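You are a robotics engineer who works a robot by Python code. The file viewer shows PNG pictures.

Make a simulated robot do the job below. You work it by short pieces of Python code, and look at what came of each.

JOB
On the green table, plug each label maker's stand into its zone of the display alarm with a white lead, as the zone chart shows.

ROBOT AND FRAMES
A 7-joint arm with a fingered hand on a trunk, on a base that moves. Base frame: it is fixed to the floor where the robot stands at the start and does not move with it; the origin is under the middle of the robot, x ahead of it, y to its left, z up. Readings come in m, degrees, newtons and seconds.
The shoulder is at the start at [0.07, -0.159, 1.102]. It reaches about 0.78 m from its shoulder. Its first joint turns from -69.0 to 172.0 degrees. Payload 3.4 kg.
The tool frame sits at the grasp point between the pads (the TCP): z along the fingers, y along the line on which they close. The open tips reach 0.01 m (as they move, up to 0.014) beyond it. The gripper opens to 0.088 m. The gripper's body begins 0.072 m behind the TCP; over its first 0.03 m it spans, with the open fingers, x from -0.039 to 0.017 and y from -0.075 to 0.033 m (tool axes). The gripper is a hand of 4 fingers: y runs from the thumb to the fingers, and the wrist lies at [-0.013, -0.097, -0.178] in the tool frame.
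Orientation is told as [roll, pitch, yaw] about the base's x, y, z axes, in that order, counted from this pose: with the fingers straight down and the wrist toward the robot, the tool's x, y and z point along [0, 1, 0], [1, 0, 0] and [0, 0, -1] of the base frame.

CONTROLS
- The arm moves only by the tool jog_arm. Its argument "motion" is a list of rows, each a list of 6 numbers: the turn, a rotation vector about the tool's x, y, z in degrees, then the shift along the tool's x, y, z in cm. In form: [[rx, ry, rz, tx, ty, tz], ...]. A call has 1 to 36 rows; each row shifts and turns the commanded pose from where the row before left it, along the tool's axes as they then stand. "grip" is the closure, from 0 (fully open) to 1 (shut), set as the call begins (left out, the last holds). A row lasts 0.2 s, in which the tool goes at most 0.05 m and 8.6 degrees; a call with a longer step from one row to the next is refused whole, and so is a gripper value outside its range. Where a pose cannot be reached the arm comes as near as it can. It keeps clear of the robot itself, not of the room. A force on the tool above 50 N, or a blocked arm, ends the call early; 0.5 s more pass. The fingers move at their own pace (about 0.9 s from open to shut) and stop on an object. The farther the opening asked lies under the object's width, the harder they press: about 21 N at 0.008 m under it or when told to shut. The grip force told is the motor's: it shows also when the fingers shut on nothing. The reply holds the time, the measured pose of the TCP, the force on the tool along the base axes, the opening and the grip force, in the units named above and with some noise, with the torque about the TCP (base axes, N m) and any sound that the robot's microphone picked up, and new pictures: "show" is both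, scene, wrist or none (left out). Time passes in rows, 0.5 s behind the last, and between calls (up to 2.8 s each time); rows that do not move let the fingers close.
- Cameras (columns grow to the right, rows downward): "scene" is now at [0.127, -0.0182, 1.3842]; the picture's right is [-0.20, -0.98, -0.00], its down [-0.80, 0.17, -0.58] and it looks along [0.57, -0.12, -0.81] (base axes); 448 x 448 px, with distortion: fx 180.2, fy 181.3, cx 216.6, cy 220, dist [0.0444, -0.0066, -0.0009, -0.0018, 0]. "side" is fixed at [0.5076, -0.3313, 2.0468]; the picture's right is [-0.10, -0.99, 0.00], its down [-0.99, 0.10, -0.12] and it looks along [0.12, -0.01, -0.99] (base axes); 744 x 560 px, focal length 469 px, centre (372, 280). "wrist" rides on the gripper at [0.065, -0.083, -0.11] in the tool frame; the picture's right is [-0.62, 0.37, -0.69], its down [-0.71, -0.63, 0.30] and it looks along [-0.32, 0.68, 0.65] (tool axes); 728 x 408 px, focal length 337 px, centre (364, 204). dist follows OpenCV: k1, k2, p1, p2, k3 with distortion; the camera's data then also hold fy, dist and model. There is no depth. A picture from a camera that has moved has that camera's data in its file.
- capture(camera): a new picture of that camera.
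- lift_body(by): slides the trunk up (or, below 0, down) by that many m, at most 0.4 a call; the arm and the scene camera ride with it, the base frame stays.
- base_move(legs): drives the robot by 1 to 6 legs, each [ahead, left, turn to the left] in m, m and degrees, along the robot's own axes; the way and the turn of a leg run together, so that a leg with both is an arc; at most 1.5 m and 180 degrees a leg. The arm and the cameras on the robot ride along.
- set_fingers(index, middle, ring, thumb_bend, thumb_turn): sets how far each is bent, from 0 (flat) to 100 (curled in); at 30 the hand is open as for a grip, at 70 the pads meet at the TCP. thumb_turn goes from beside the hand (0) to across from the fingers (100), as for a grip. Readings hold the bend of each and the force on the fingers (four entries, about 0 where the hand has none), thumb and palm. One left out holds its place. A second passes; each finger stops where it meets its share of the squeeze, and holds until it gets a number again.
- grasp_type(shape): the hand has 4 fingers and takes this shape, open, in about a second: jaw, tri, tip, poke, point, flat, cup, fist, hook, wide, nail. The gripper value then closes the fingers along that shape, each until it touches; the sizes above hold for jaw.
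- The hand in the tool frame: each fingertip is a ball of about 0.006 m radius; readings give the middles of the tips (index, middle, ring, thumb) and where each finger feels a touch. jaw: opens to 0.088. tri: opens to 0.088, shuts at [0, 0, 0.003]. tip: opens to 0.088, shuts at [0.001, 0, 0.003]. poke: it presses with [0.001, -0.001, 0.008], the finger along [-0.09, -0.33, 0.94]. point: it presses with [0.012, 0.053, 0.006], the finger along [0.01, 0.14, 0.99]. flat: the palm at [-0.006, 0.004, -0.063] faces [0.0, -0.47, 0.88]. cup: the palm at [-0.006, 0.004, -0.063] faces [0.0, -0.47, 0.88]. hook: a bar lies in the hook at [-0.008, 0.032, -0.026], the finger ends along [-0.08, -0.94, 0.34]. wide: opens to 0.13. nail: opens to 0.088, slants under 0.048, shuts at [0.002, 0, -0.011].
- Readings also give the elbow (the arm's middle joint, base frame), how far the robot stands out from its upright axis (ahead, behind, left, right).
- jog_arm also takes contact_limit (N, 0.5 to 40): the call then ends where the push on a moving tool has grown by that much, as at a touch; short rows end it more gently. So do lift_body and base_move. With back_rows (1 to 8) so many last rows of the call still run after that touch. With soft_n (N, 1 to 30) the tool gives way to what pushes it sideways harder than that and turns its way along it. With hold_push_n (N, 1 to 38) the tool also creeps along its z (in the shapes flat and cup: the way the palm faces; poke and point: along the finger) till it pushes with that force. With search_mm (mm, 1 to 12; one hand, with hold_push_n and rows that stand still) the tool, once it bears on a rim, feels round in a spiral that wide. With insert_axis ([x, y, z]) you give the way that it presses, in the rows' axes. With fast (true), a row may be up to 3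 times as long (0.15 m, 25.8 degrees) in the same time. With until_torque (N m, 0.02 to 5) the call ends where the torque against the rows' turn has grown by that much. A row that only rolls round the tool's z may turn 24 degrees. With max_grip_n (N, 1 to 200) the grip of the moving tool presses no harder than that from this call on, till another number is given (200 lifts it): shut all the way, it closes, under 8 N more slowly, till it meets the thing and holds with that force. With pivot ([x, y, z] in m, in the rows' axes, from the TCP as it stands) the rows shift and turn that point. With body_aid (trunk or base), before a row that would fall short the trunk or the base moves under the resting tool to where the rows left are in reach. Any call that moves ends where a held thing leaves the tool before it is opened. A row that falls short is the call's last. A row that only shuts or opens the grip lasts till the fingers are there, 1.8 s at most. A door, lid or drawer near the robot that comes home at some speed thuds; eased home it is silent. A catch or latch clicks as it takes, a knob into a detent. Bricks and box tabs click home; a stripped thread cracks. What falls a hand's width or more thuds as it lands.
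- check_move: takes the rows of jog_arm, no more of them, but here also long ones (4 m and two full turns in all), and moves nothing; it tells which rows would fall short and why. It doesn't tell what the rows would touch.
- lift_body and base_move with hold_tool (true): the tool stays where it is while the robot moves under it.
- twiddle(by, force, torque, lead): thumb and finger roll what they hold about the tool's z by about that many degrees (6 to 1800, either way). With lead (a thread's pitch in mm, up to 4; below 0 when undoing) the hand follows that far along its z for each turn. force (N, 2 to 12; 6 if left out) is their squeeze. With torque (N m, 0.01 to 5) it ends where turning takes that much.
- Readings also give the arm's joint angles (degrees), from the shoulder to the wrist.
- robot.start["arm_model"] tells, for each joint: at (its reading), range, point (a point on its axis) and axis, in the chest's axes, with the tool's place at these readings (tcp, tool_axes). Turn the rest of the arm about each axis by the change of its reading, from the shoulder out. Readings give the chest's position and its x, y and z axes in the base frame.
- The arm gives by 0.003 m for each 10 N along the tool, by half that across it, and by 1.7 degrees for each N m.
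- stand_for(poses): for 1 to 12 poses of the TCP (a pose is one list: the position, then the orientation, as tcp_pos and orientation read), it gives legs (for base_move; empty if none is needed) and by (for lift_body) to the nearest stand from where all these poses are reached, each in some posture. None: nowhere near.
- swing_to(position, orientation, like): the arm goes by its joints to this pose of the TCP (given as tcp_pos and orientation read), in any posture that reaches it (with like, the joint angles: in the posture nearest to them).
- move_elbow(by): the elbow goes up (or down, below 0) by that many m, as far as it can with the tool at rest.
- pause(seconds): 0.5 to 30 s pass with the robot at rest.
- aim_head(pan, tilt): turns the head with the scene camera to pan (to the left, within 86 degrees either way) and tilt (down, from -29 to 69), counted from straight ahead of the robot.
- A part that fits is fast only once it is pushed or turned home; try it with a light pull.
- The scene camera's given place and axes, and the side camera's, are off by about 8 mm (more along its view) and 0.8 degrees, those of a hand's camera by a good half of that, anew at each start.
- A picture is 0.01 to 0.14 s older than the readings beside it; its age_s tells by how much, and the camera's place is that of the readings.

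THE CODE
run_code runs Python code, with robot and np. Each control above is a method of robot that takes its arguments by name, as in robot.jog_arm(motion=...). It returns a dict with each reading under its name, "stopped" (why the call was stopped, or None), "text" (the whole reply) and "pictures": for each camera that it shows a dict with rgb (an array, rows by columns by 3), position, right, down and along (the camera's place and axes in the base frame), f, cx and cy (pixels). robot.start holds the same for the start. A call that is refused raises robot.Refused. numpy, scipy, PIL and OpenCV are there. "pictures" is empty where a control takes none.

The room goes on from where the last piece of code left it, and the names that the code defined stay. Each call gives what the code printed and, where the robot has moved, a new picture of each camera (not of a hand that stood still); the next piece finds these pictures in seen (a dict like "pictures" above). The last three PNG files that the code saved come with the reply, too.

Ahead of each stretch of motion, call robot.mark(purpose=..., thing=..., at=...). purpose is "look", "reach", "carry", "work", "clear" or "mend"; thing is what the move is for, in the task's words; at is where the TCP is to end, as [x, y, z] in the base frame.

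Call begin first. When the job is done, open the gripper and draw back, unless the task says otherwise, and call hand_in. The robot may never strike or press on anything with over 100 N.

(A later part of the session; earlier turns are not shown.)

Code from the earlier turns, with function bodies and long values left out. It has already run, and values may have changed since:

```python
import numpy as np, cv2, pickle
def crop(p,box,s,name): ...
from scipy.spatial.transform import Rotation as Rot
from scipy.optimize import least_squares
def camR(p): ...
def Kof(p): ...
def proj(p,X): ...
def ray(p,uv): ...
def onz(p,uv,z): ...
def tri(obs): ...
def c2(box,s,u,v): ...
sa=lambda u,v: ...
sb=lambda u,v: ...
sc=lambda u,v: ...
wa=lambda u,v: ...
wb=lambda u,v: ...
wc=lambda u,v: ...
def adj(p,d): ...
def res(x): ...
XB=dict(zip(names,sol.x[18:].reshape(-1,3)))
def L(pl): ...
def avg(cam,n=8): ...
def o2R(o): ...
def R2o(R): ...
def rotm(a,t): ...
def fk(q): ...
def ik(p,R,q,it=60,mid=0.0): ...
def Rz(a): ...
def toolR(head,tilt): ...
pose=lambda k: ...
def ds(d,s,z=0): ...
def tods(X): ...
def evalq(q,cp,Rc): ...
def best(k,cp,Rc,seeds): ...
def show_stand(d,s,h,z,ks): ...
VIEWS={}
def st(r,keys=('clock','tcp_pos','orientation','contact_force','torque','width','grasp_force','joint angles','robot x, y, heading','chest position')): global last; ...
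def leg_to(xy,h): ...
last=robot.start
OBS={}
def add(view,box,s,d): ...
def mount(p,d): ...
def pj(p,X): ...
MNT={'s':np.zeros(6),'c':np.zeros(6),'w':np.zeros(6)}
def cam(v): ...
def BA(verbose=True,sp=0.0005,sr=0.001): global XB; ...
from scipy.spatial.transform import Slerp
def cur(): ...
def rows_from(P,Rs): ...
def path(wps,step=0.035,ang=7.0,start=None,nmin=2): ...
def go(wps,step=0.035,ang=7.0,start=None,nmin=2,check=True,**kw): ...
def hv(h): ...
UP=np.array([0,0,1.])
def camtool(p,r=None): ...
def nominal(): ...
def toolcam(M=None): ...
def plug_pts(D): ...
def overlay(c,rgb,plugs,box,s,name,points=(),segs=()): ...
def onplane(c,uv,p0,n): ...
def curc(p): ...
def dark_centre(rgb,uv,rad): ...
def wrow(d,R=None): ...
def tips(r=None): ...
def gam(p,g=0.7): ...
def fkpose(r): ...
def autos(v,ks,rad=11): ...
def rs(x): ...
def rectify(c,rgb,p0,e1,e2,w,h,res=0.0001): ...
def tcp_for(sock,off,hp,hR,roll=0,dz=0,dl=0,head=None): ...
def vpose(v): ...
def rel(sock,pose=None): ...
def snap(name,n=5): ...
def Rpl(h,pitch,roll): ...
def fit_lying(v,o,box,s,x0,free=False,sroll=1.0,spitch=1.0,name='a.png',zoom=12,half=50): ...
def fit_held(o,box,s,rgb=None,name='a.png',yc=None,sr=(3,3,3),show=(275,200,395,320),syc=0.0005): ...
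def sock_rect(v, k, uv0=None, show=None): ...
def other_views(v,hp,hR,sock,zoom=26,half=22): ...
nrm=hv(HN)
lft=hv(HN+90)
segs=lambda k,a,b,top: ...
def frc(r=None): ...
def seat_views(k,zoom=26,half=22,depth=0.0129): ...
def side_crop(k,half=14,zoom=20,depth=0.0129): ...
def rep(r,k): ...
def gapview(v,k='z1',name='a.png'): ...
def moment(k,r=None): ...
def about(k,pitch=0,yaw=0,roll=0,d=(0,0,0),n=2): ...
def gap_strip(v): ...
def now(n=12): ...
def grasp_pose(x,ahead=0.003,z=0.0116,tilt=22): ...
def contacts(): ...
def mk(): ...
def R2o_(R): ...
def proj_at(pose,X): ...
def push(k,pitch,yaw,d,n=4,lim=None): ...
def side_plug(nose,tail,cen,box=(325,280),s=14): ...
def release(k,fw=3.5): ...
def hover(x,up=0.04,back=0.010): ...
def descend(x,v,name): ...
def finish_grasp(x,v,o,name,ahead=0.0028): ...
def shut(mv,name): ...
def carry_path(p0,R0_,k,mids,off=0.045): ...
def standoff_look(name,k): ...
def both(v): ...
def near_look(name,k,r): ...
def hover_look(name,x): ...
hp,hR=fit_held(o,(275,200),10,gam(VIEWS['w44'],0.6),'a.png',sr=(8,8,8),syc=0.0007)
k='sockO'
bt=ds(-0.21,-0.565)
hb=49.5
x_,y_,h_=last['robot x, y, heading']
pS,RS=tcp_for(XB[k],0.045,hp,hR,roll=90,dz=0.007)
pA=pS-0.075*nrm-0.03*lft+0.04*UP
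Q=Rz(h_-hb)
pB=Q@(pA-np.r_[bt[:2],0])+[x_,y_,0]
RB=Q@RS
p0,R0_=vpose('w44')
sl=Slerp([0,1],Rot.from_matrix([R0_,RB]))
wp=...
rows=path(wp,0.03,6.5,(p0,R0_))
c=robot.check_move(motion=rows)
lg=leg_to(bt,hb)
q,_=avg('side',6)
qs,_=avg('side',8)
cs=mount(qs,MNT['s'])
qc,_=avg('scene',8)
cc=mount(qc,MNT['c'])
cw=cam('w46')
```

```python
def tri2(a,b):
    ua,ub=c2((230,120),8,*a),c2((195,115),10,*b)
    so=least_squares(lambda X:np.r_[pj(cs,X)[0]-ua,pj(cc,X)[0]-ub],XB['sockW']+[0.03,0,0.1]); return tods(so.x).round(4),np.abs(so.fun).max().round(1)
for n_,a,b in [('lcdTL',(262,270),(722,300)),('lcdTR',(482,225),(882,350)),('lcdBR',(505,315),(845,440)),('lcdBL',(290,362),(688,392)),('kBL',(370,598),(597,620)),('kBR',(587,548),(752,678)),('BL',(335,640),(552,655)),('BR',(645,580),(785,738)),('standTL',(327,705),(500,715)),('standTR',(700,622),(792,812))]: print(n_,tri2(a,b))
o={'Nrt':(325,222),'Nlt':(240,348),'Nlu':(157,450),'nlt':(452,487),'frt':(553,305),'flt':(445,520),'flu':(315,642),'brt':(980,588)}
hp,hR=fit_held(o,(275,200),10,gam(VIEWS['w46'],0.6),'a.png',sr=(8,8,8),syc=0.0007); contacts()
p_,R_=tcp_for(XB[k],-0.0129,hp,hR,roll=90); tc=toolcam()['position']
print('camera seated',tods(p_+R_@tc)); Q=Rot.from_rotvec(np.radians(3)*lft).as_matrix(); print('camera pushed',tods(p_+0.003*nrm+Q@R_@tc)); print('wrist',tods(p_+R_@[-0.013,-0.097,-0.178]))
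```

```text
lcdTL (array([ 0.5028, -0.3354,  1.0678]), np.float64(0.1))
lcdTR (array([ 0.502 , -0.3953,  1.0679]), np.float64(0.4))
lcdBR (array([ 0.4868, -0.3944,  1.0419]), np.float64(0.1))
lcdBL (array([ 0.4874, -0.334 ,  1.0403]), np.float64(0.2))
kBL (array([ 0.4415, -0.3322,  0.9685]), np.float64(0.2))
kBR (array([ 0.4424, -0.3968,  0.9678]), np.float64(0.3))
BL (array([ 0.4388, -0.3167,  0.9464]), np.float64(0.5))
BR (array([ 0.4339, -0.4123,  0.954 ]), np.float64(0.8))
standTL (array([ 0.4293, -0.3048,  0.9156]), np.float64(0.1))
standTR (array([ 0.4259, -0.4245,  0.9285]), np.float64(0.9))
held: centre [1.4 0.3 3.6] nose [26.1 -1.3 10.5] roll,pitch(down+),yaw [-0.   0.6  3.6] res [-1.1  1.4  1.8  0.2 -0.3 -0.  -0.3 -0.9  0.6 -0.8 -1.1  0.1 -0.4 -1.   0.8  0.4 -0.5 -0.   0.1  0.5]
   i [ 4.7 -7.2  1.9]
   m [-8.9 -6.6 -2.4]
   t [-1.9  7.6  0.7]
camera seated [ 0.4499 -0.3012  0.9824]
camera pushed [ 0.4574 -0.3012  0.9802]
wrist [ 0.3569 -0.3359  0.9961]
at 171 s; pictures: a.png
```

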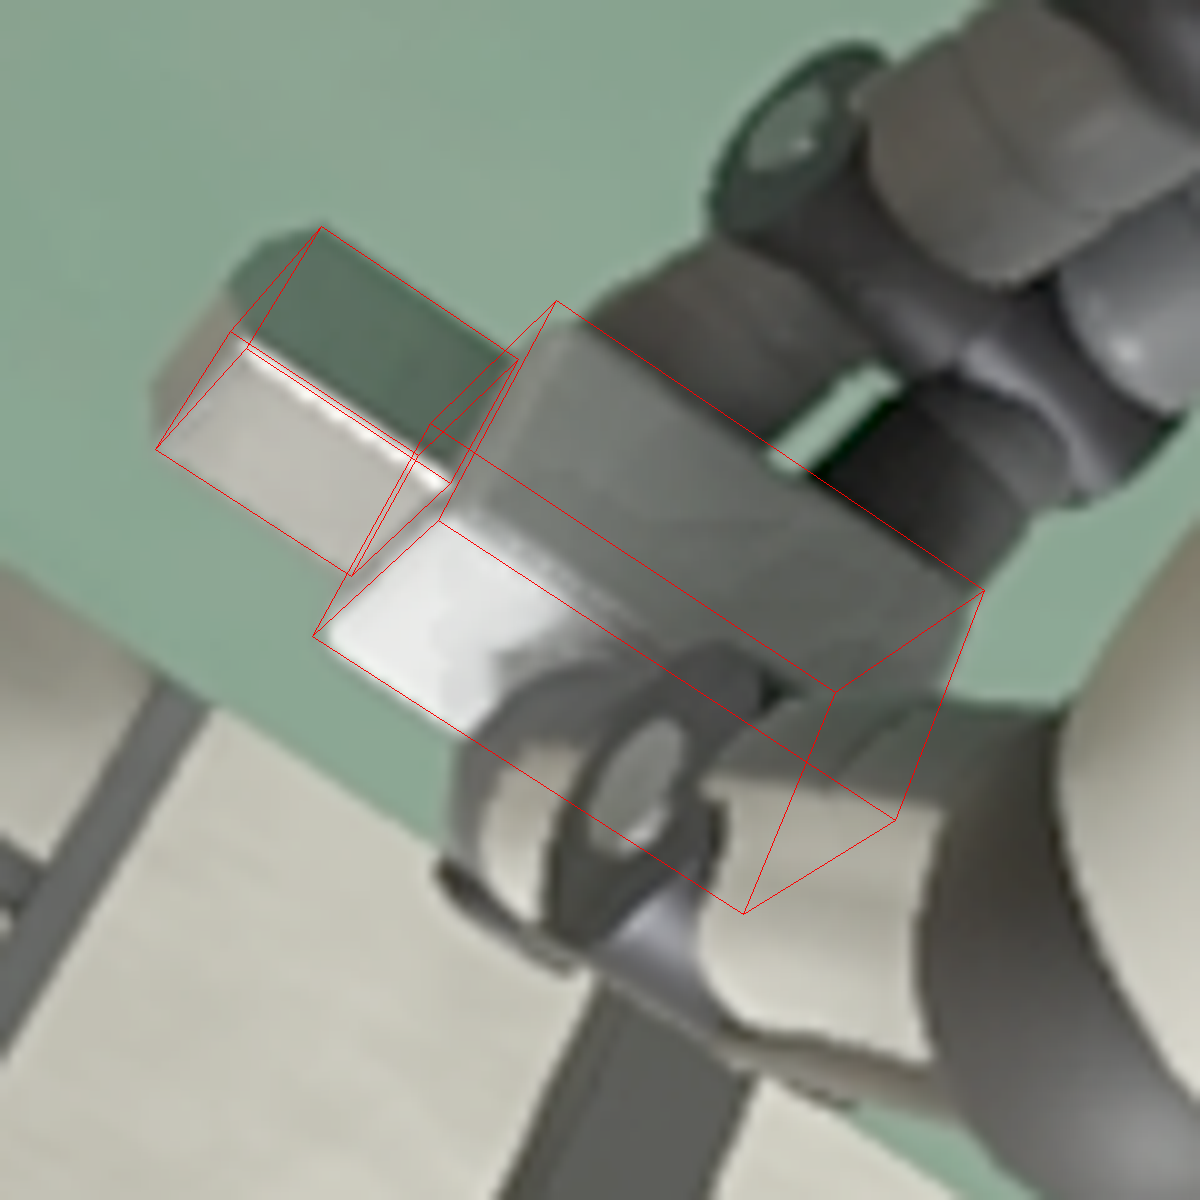

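```python
tn,Rn_=nominal(); print(tn,Rn_,toolcam()['position'])
p46,R46=both('w46')
def boxpts(x):
    c=tn+Rn_@x[:3]; return np.array([c+Rn_@(np.array([i,j,l])*x[3:6]) for i in(-1,1) for j in(-1,1) for l in(-1,1)])
E=[(i,j) for i in range(8) for j in range(i) if bin(i^j).count('1')==1]
def drawbox(c,rgb,P,box,s,name): overlay(c,rgb,[],box,s,name,segs=[(P[i],P[j]) for i,j in E])
xb=np.array([0,0,-0.014,0.011,0.009,0.009]); P=p46+boxpts(xb)@R46.T
drawbox(cs,gam(qs,0.6),P,(265,228,297,260),32,'a.png')
drawbox(cc,gam(qc,0.6),P,(222,168,254,200),32,'b.png')
```

```text
[ 0.0654 -0.0831 -0.1103] [[-0.6202 -0.7142 -0.3245]
 [ 0.3681 -0.6302  0.6836]
 [-0.6927  0.3045  0.6538]] [ 0.0679 -0.0892 -0.1195]
at 171 s; pictures: a.png, b.png
```

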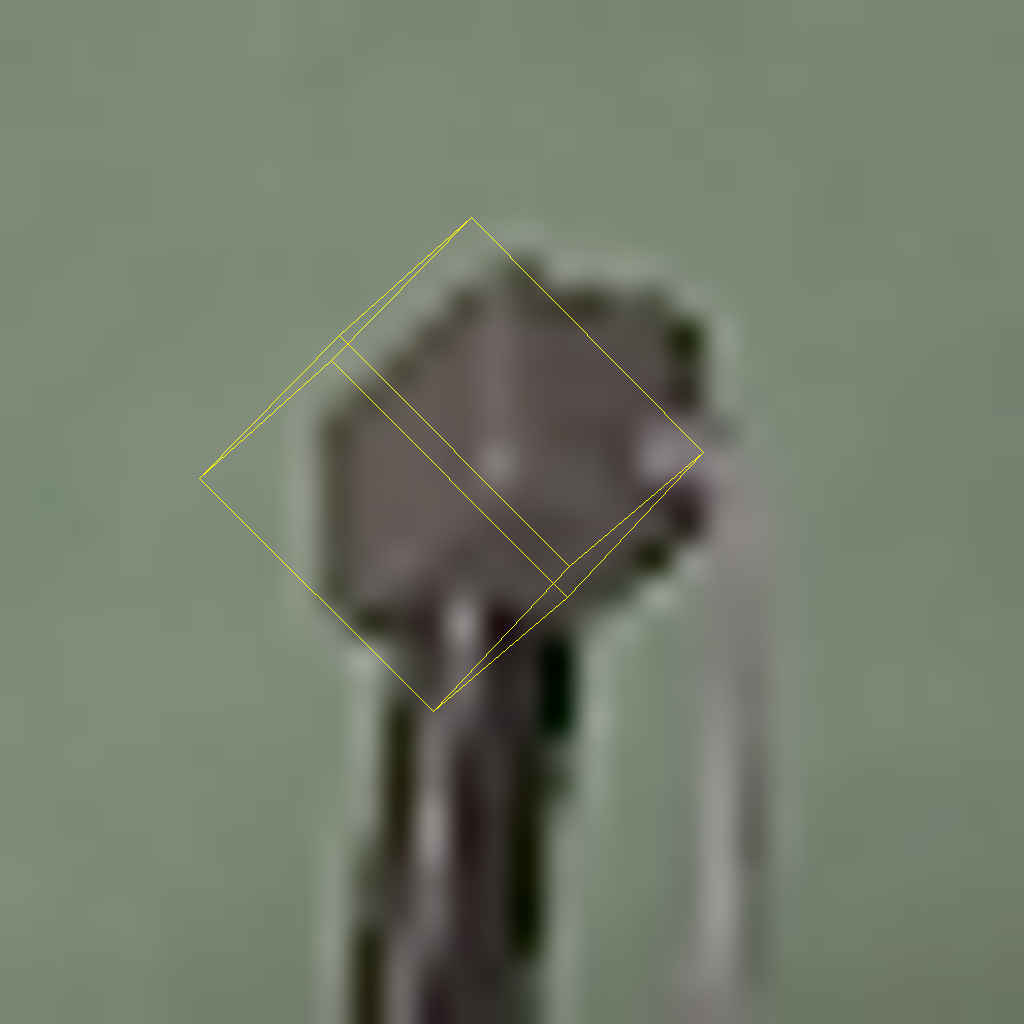

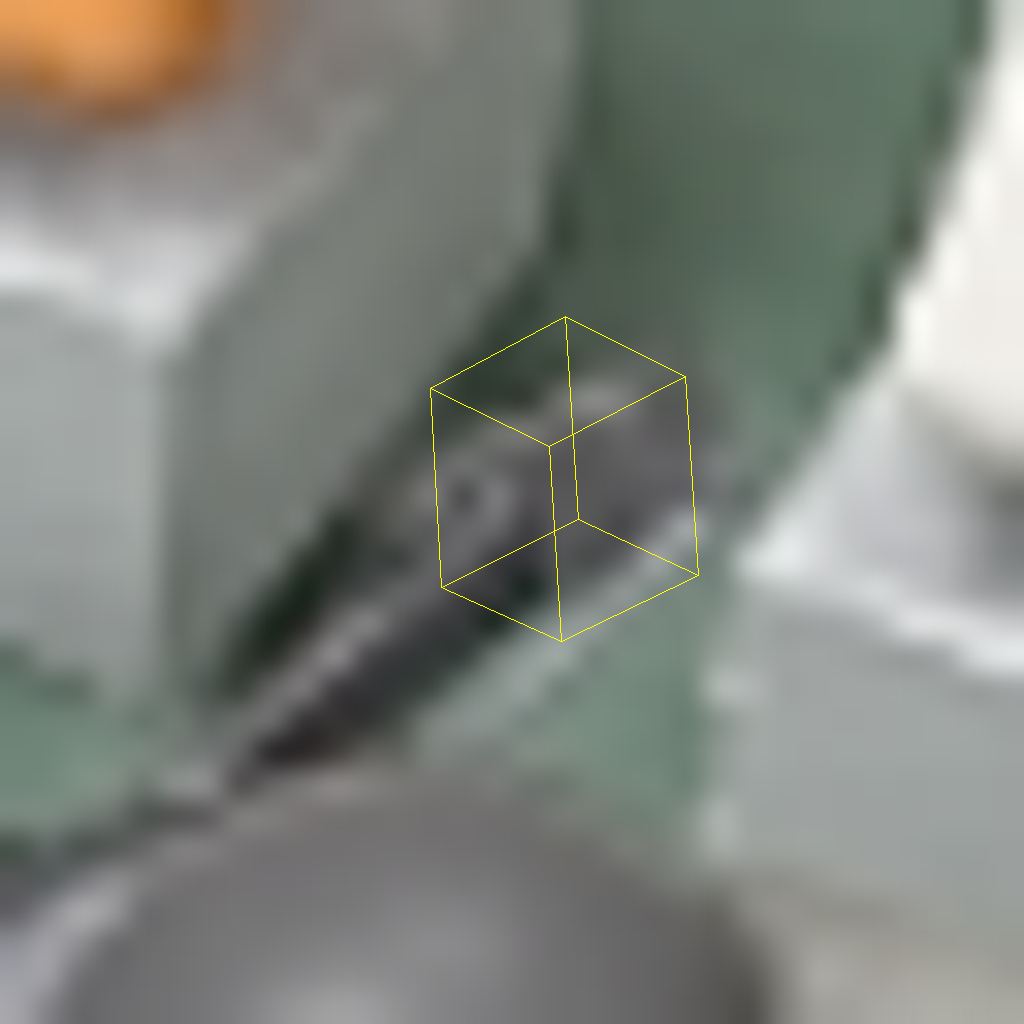

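```python
CB=tn-0.018*Rn_[:,2]
def lm_gap(X,s0=-0.365,rad=0.015):
    d,s,z=tods(X); a=np.radians(31.8); u=np.array([np.sin(a),np.cos(a)]); n=np.array([np.cos(a),-np.sin(a)])
    v=np.array([d-0.442,z-0.968]); q=np.abs([s-s0,v@u-0.07,v@n-0.018])-(np.array([0.051,0.1,0.018])-0.007)
    return np.linalg.norm(np.maximum(q,0))+min(q.max(),0)-0.007-rad
def att(k,depth,roll=0,yaw=0,pitch=0):
    p_,R_=tcp_for(XB[k],-depth*1e-3,hp,hR,roll=90); c=XB[k]+0.004*nrm
    Q=Rot.from_rotvec(np.radians(roll*nrm+pitch*lft+yaw*UP)).as_matrix(); return c+Q@(p_-c),Q@R_
for depth,roll,yaw,pitch in [(7,0,0,0),(16,0,0,3),(7,-3,0,0),(7,-3,-3,0),(7,-3,-3,-2),(16,-3,-3,0),(16,-3,-3,2),(16,-4,-4,0),(16,-6,-4,0),(16,0,-15,3),(7,0,-15,0),(7,0,-8,0)]:
    p_,R_=att(k,depth,roll,yaw,pitch); print(depth,roll,yaw,pitch,tods(p_+R_@CB).round(4),'gap mm',round(1000*lm_gap(p_+R_@CB),1))
for j,s0 in (('z4',-0.9653),):
    for depth,pitch in [(7,0),(16,3)]:
        p_,R_=att(j,depth,0,0,pitch); print(j,tods(p_+R_@CB).round(4),'gap mm',round(1000*lm_gap(p_+R_@CB,s0),1))
p_,R_=att('sockW',16,0,0,3); print('W',tods(p_+R_@CB),tods(XB['Atl']))
```

```text
7 0 0 0 [ 0.4469 -0.3046  0.9884] gap mm -0.7
16 0 0 3 [ 0.4608 -0.3046  0.9869] gap mm -5.6
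7 -3 0 0 [ 0.4469 -0.2995  0.9956] gap mm 5.6
7 -3 -3 0 [ 0.4397 -0.3002  0.9956] gap mm 9.4
7 -3 -3 -2 [ 0.4363 -0.3001  0.996 ] gap mm 11.8
16 -3 -3 0 [ 0.4487 -0.3007  0.9956] gap mm 3.8
16 -3 -3 2 [ 0.452  -0.3008  0.9948] gap mm 1.8
16 -4 -4 0 [ 0.4463 -0.2992  0.998 ] gap mm 7.0
16 -6 -4 0 [ 0.4464 -0.2955  1.0026] gap mm 11.3
16 0 -15 3 [ 0.4236 -0.3072  0.9879] gap mm 13.9
7 0 -15 0 [ 0.4101 -0.3042  0.9884] gap mm 25.9
7 0 -8 0 [ 0.4273 -0.3056  0.9884] gap mm 12.0
z4 [ 0.4474 -0.8812  0.989 ] gap mm 20.3
z4 [ 0.4613 -0.8812  0.9875] gap mm 18.2
W [ 0.4614 -0.5047  0.9873] [ 0.4292 -0.5579  0.9588]
at 171 s; pictures: none, as the robot has not moved
```

```python
def att2(k,depth,roll=0,yaw=0,pitch=0,dl=0,dz=0):
    p_,R_=tcp_for(XB[k],-depth*1e-3,hp,hR,roll=90); c=p_+R_@hp
    Q=Rot.from_rotvec(np.radians(roll*nrm+pitch*lft+yaw*UP)).as_matrix(); return c+Q@(p_-c)+1e-3*(dl*lft+dz*UP),Q@R_
for a in [(-6,-3),(3,-3),(8,-5,-2),(12,-7,-4,1),(16,-8,-5,2)]:
    p_,R_=att2(k,*a); print(a,round(1000*lm_gap(p_+R_@CB),1))
wp=[att2(k,-55,-3,dz=10),att2(k,-22,-3,dz=1),att2(k,-7,-3)]
print(robot.check_move(motion=path(wp+[att2(k,8,-5,-2),att2(k,26,-8,-5,2)],0.02,5,both('w46')))['text'])
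r=go(wp,step=0.025,start=both('w46'),show='wrist'); near_look('w47',k,r)
crop(gam(VIEWS['w47'],0.6),(275,200,395,320),10,'a.png')
p_,R_=both('w47'); print('gap',lm_gap(p_+R_@CB))
```

```text
(-6, -3) 13.6
(3, -3) 7.9
(8, -5, -2) 11.1
(12, -7, -4, 1) 13.7
(16, -8, -5, 2) 13.4
every row is in reach
fingertips at the last pose, as now bent (base frame): [[0.827, 0.024, 0.884], [0.813, 0.026, 0.885], [0.787, -0.024, 0.91], [0.821, 0.027, 0.906]]
stopped: None | clock=173.2 tcp_pos=[0.7872, 0.0185, 0.8973] orientation=[-33.1, 85.4, -131.8] contact_force=[0.6, -0.5, -0.3] torque=[0.01, 0.04, 0.0] width=0.0087 grasp_force=14.1 joint angles=[68.0, 37.0, 97.8, 64.9, 84.8, 28.7, -7.6] robot x, y, heading=[0.244, -0.4478, 50.1] chest position=[0.2447, -0.448, 1.1636]
   extra {'touch': [[0.0071, 0.0073, 0.0025], [-0.0068, 0.0071, 0.0021], None, [0.0004, -0.0066, 0.0027]], "joints allow a turn about the tool's z of": [50.0, -150.0]}
   rows 8 err mm [ 0.1 -1.4  1.6] deg [-0.05 -0.18  0.01]
   tips [[0.0071, 0.0095, 0.0036], [-0.0063, 0.0105, 0.0018], [-0.021, -0.0038, -0.0545], [-0.0002, -0.0109, 0.002]] ff [7.1, 6.9, 0.0, 0.0, 13.8, 0.1] bend [66.0, 67.0, 100.0, 66.0, 100.0]
[-7.1 -1.4  1.6] [-6.4 -1.1  2.3] F [ 0.5 -0.6 -0.3]
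[-6.4 -1.1  2.3]
gap 0.014770658807287215
at 173 s; pictures: scene, wrist, side, b.png, c.png, a.png
```

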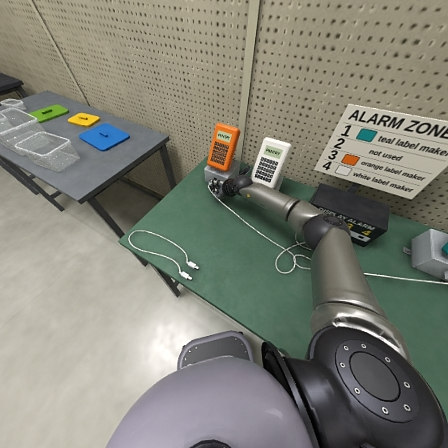

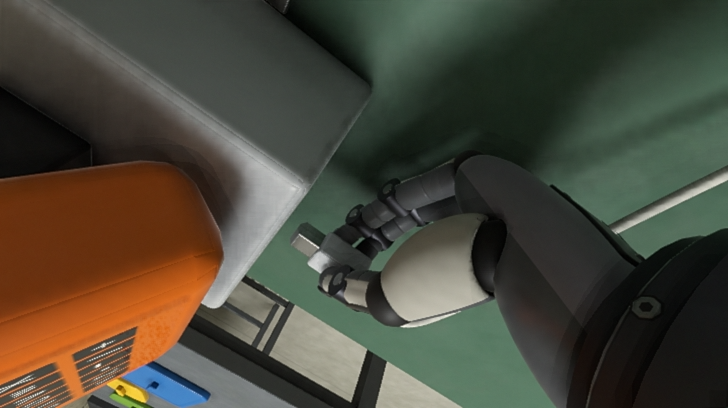

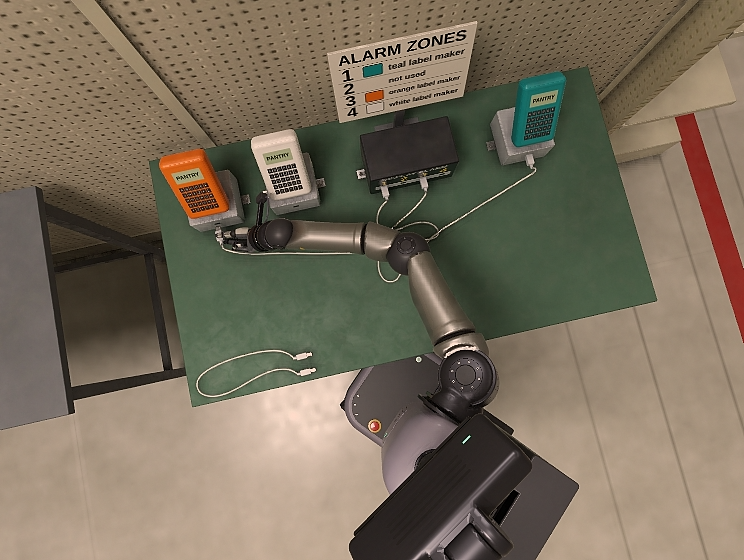

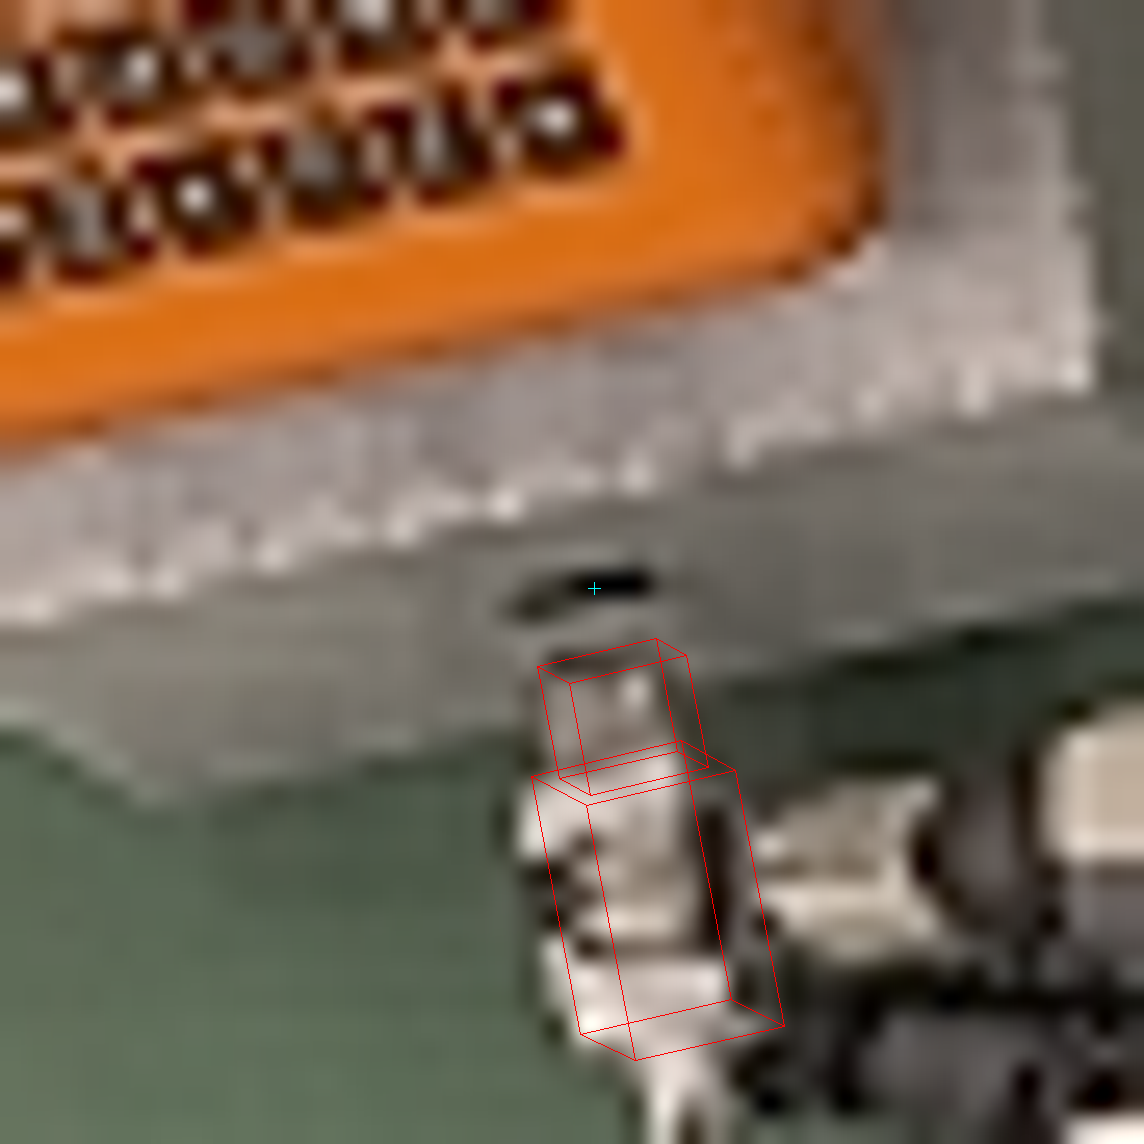

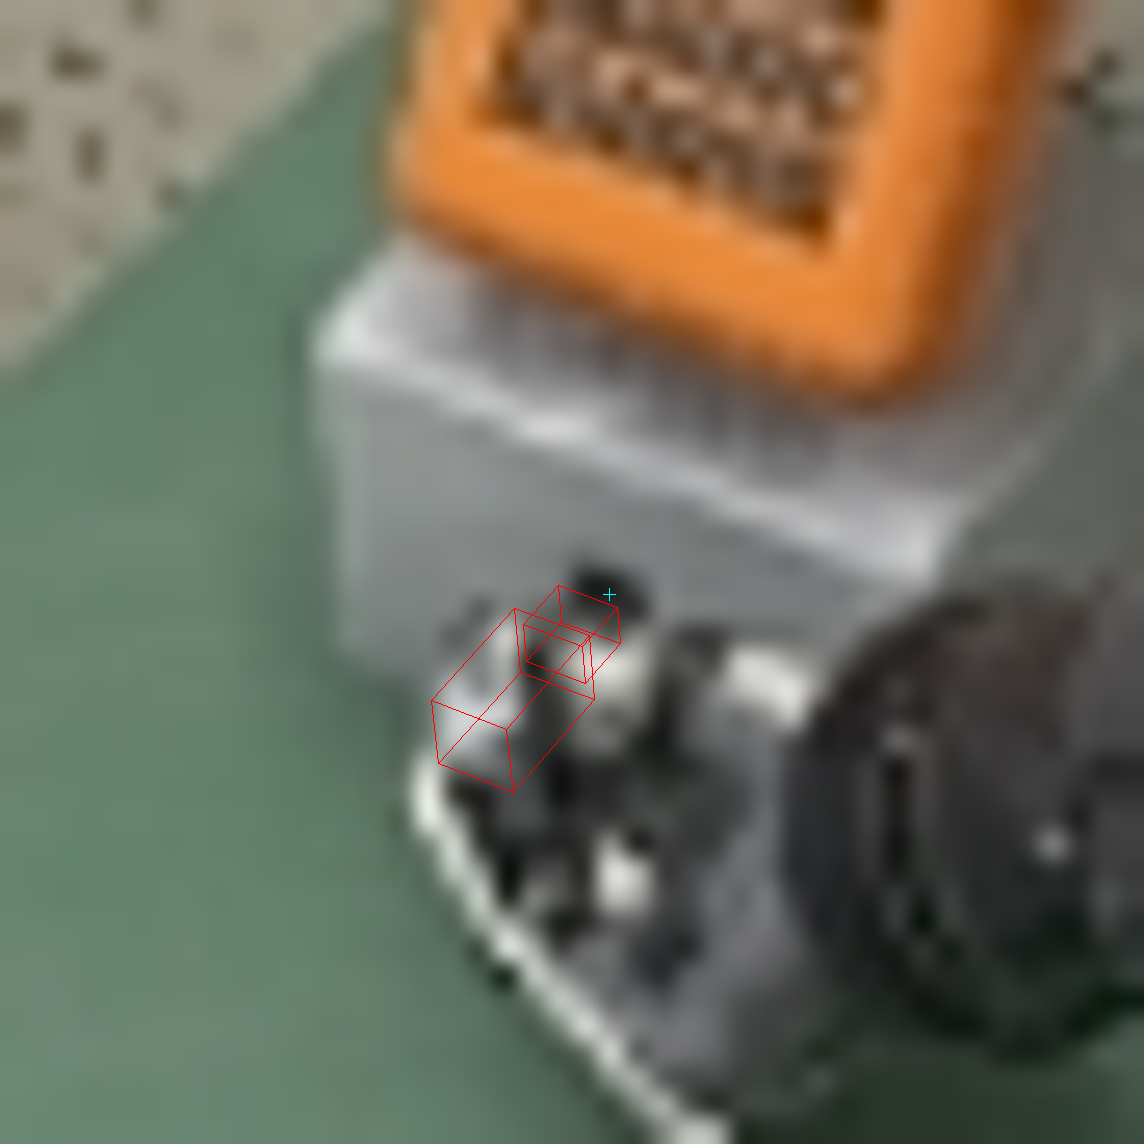

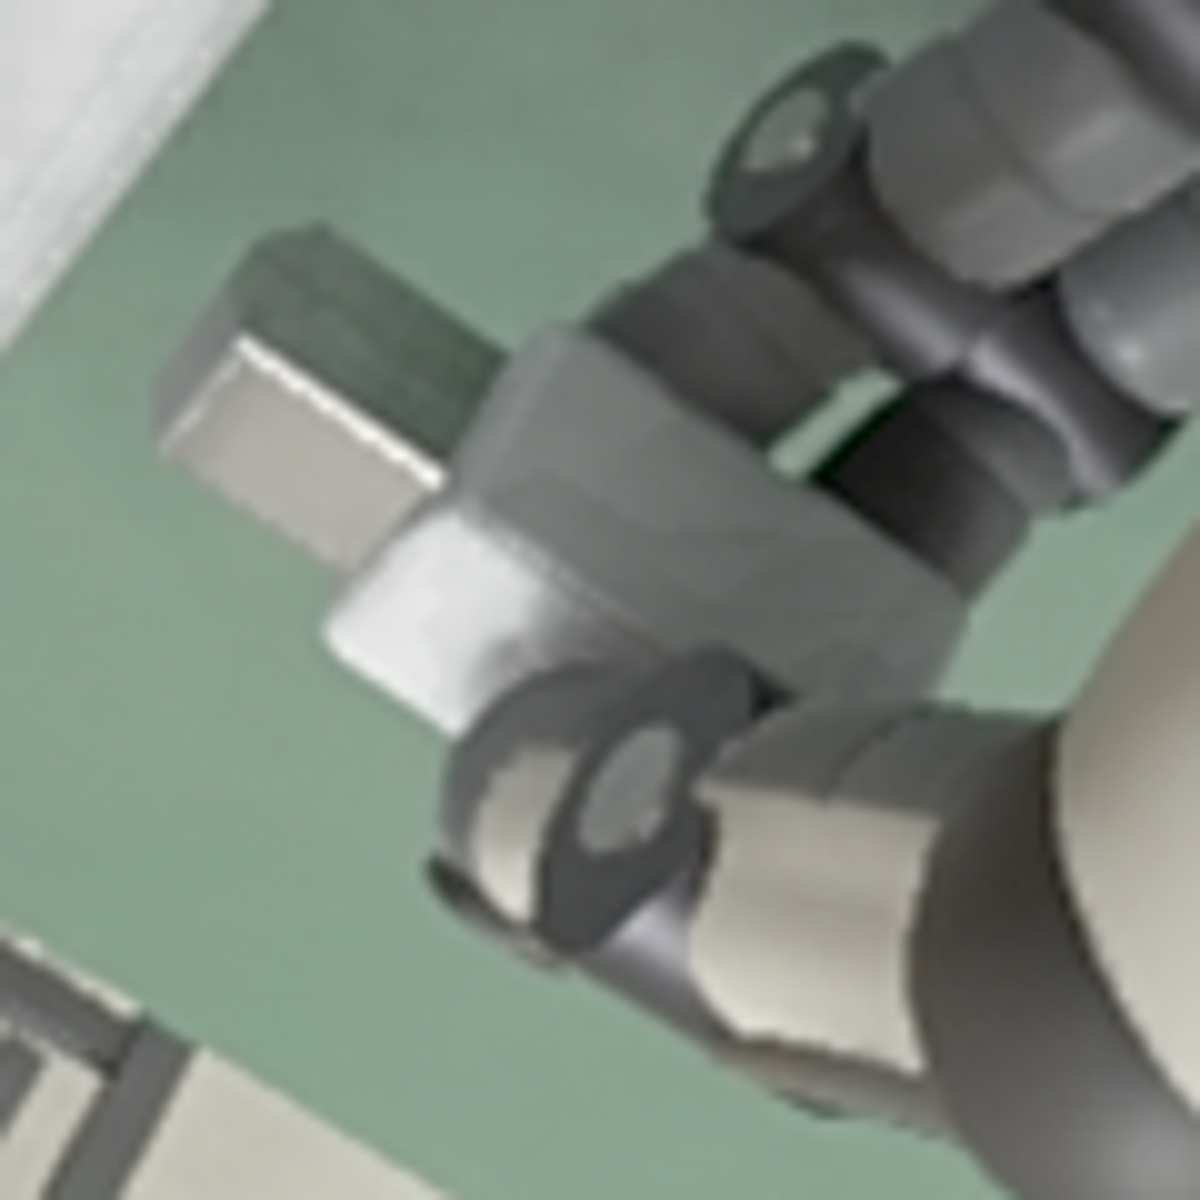

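```python
robot.mark(purpose='work',thing="press the white lead's plug into the orange label maker's stand",at=att2(k,12.9,-7,-4)[0].round(4).tolist())
p_,R_=both('w47'); s0=(p_+0.0006*lft-0.0004*UP,R_)
def lin(wps,start,step=0.0014):
    P=[start[0]];Rs=[start[1]]
    for p,R in wps:
        n=max(1,int(np.ceil(np.linalg.norm(p-P[-1])/step))); sl=Slerp([0,1],Rot.from_matrix([Rs[-1],R])); a=P[-1]
        for t in np.linspace(0,1,n+1)[1:]: P.append(a+(p-a)*t); Rs.append(sl(t).as_matrix())
    return rows_from(P,np.array(Rs))
rows=lin([att2(k,-3.5,-3)],s0,0.002)+lin([att2(k,3.5,-3),att2(k,11,-5.5,-2.3)],att2(k,-3.5,-3))
print(len(rows))
r=st(robot.jog_arm(motion=rows,contact_limit=7.0,show='wrist')); print(moment(k)); near_look('w48',k,r)
p_,R_=both('w48'); print('gap',lm_gap(p_+R_@CB))
q,_=avg('side',8); crop(gam(q,0.7),(205,165,305,255),11,'c.png')
```

```text
14
stopped: stopped in row 14: the force on the tool changed by as much as was asked; the commanded pose now lies on the row's line, as far along as the tool got | clock=176.7 tcp_pos=[0.799, 0.0213, 0.8953] orientation=[-22.1, 83.7, -122.3] contact_force=[-3.0, -2.2, -0.3] torque=[0.05, -0.04, 0.01] width=0.0077 grasp_force=21.4 joint angles=[69.1, 34.6, 97.4, 60.2, 86.1, 30.8, -8.6] robot x, y, heading=[0.2441, -0.4478, 50.1] chest position=[0.2434, -0.4489, 1.1631]
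   extra {'touch': [[0.0081, 0.0059, 0.0032], [-0.0095, 0.008, 0.0021], None, [-0.0005, -0.0074, 0.0026]], "joints allow a turn about the tool's z of": [50.0, -140.0], 'stopped in row 14': "the force on the tool changed by as much as was asked; the commanded pose now lies on the row's line, as far along as the tool got"}
[ 0.046 -0.054  0.049]
   tips [[0.0077, 0.0081, 0.0026], [-0.0091, 0.0114, 0.0026], [-0.021, -0.0038, -0.0545], [-0.0019, -0.0098, 0.0017]] ff [10.9, 9.4, 0.1, 0.0, 20.2, 0.0] bend [66.0, 66.0, 100.0, 67.0, 100.0]
[ 5.1 -0.8 -0.7] [ 5.7  0.2 -0. ] F [-3.2 -1.8 -0.3]
[ 5.7  0.2 -0. ]
gap 0.011925272691422996
at 177 s; pictures: scene, wrist, side, a.png, b.png, c.png
```

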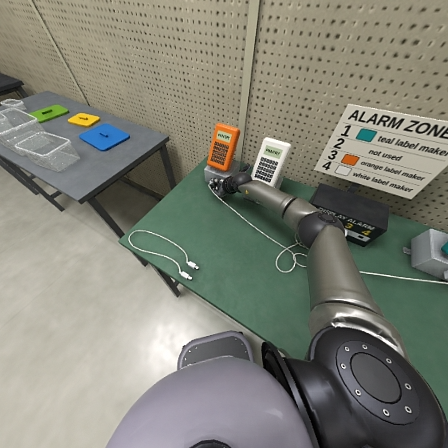

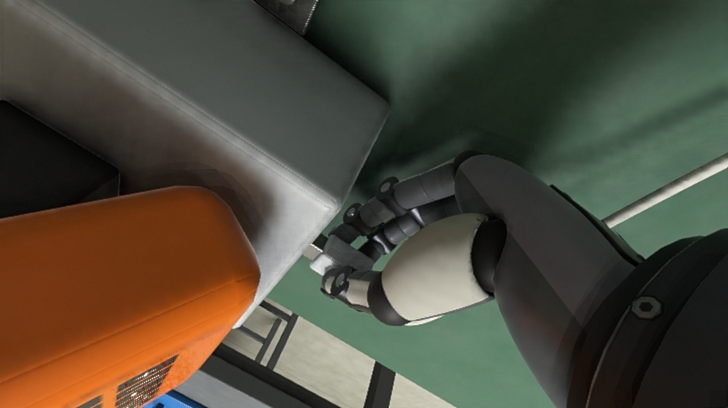

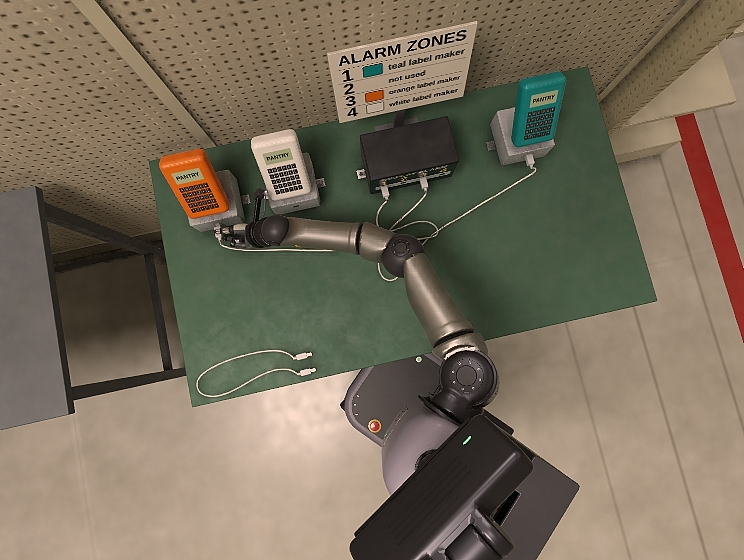

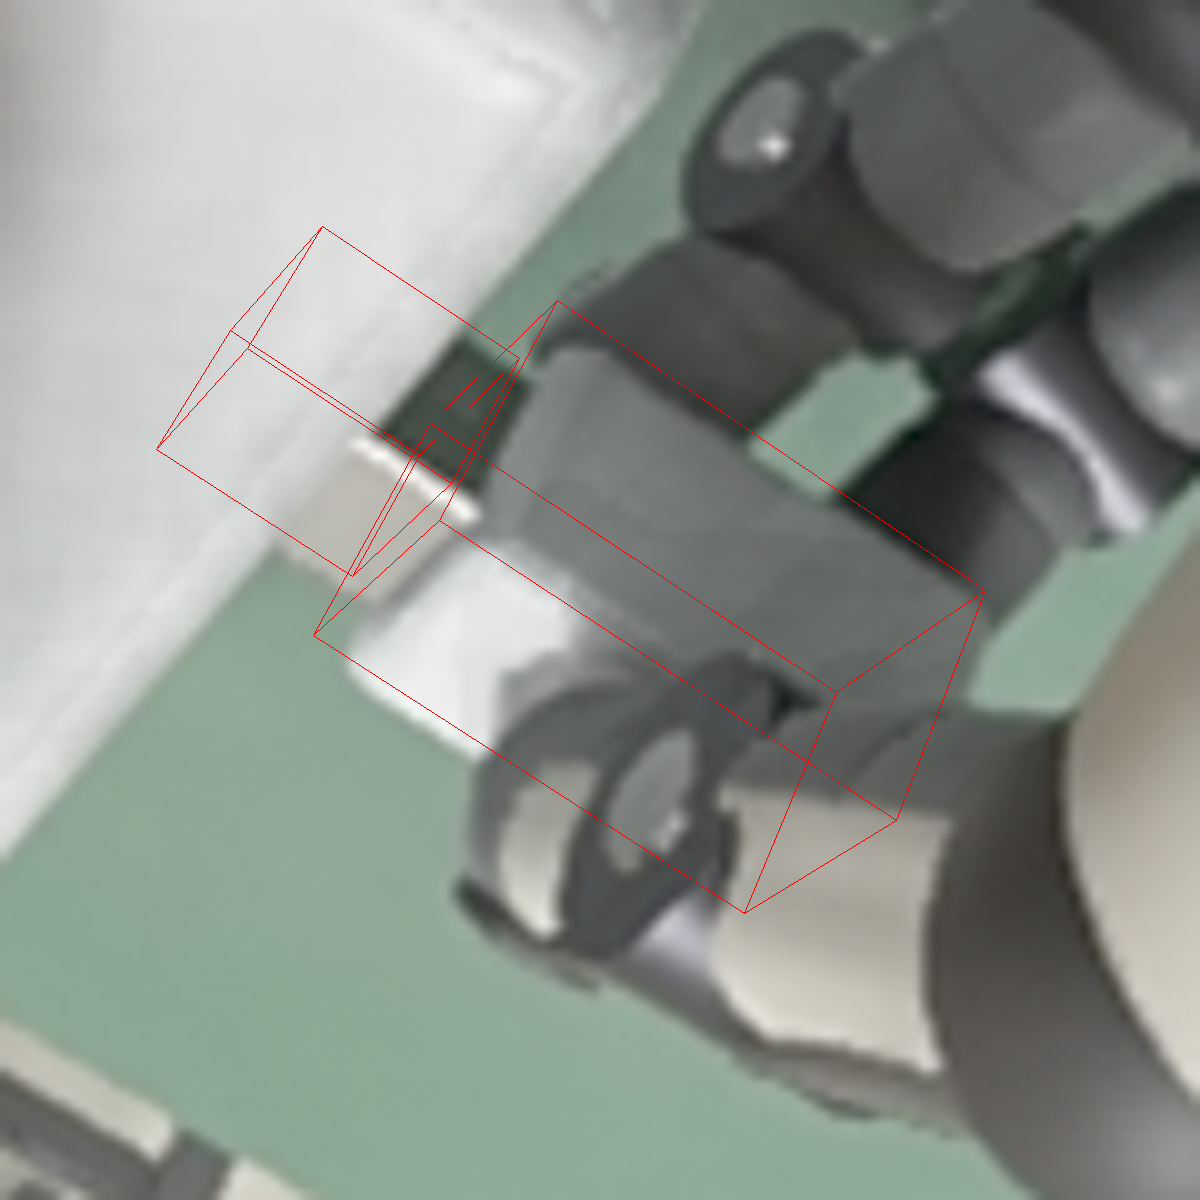

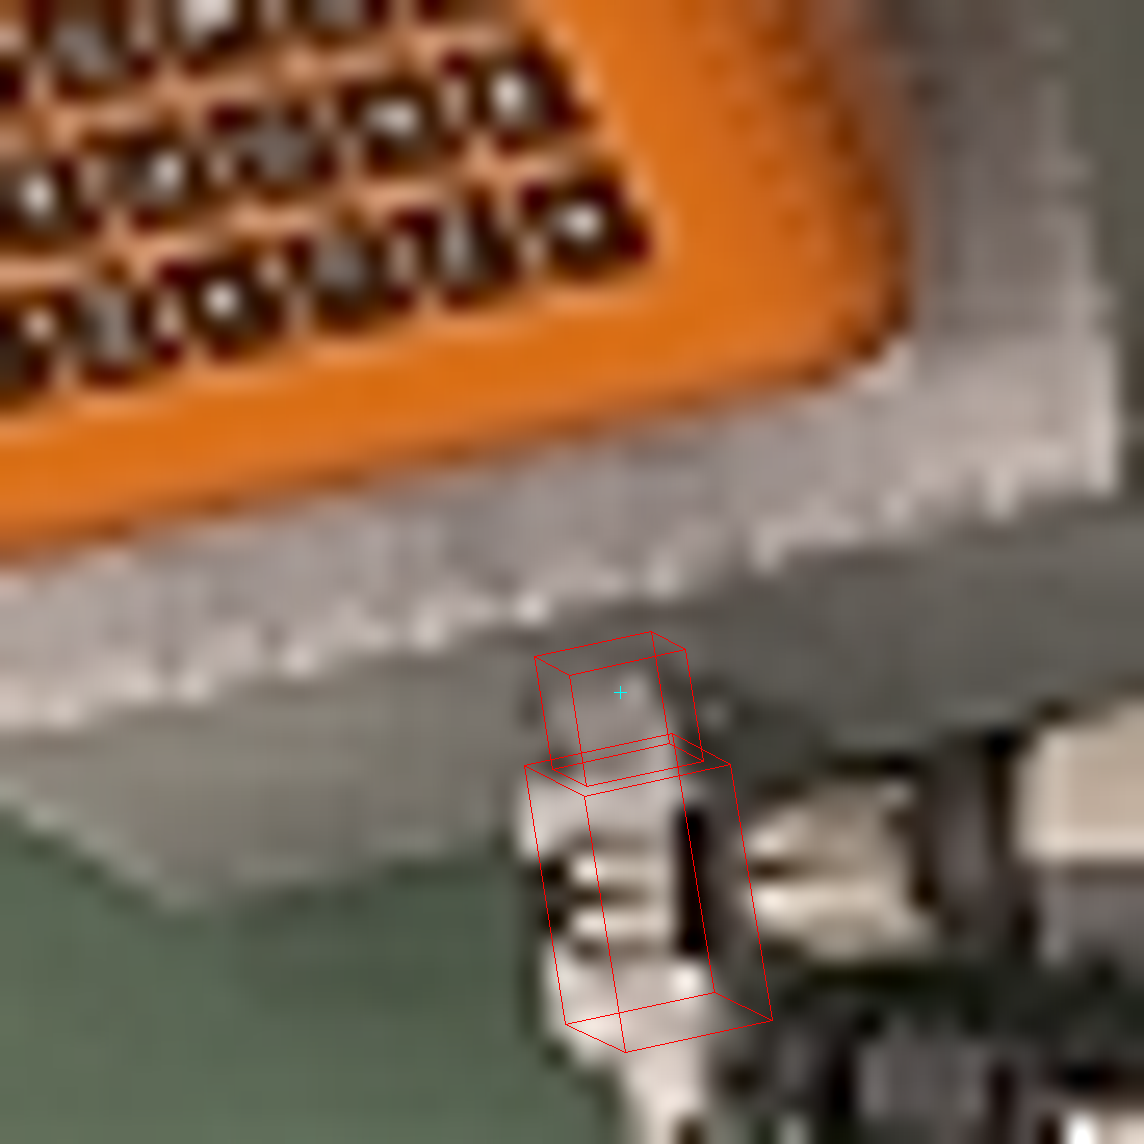

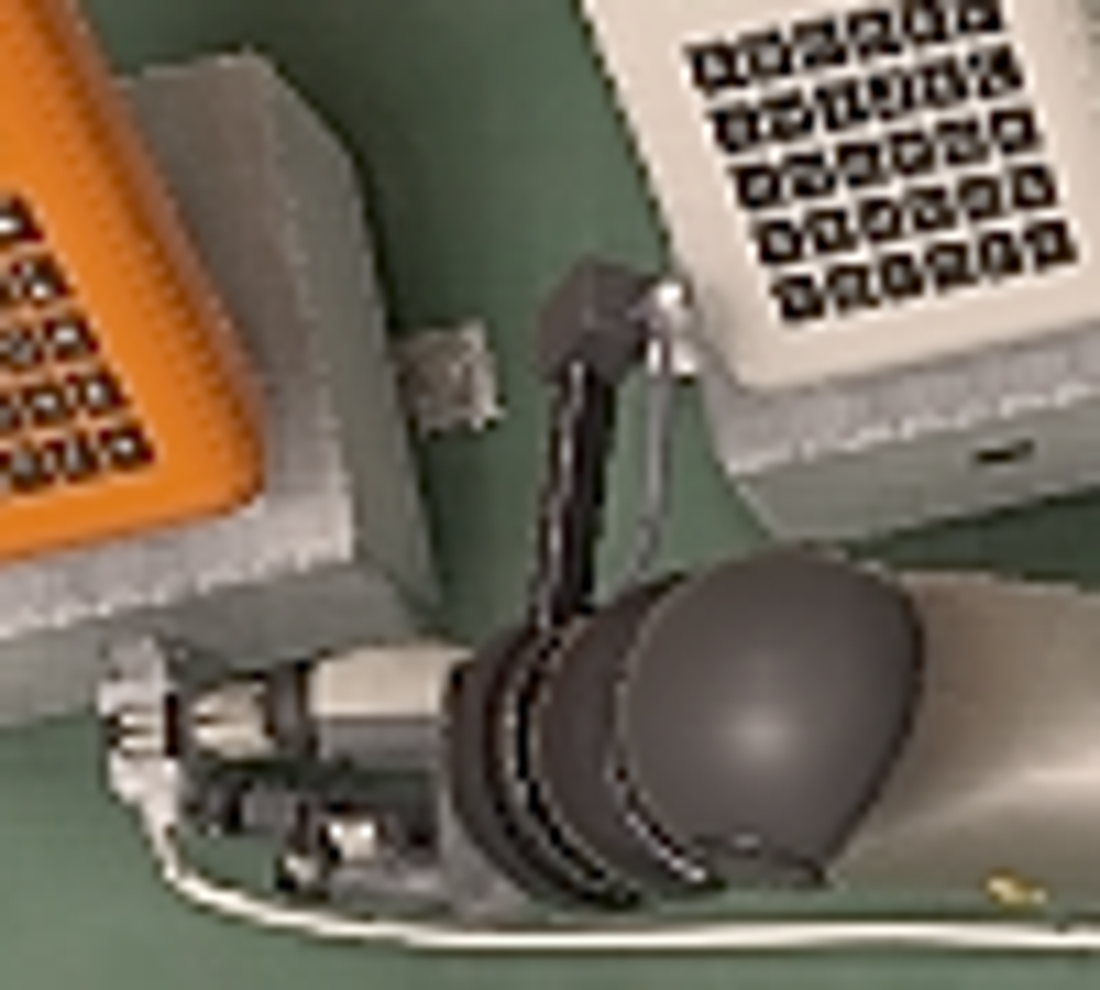

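```python
def push2(k,roll,yaw,pitch,d,n):
    p,R=cur(); c=p+R@hp; Q=Rot.from_rotvec(np.radians(roll*nrm+pitch*lft+yaw*UP)).as_matrix()
    p2=c+Q@(p-c)+1e-3*(d[0]*nrm+d[1]*lft+d[2]*UP)
    rows=rows_from([p+(p2-p)*t for t in np.linspace(0,1,n+1)],Slerp([0,1],Rot.from_matrix([R,Q@R]))(np.linspace(0,1,n+1)).as_matrix())
    r=st(robot.jog_arm(motion=rows+[[0]*6]*2,show='wrist')); rep(r,k); p_,R_=cur()
    print('   M',moment(k),'heard',r.get('heard'),'gap',round(1000*lm_gap(p_+R_@CB),1)); return r
r=push2(k,-1.0,-1.0,0.5,(8,-0.5,0.5),6)
snap('w49'); overlay(toolcam(),gam(VIEWS['w49'],0.6),[(hp,hR)],(275,200,395,320),10,'a.png'); seat_views(k)
```

```text
stopped: None | clock=178.5 tcp_pos=[0.8034, 0.0238, 0.8964] orientation=[-20.1, 82.9, -121.2] contact_force=[-8.4, -2.0, -0.6] torque=[0.08, -0.01, 0.05] width=0.0083 grasp_force=21.0 joint angles=[69.6, 33.9, 97.4, 58.4, 86.6, 31.7, -8.8] robot x, y, heading=[0.244, -0.4479, 50.1] chest position=[0.2425, -0.4484, 1.1628]
   extra {'mean force': [-8.75, -2.64, -0.2], 'touch': [[0.0042, 0.0068, 0.0031], [-0.0098, 0.0087, 0.0015], None, [-0.0021, -0.0067, 0.0027]], "joints allow a turn about the tool's z of": [40.0, -140.0]}
   tips [[0.0052, 0.0102, 0.003], [-0.0091, 0.0114, 0.0026], [-0.021, -0.0038, -0.0545], [-0.0019, -0.0098, 0.0017]] ff [10.9, 9.0, 0.0, 0.0, 19.6, 0.1] bend [67.0, 66.0, 100.0, 67.0, 100.0]
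[9.7 0.7 0.3] [11.1 -1.2  0.7] F [-9.  -1.6 -0.2]
   M [ 0.08  -0.035  0.075] heard None gap 12.8
at 179 s; pictures: scene, wrist, side, a.png, b.png, c.png
```

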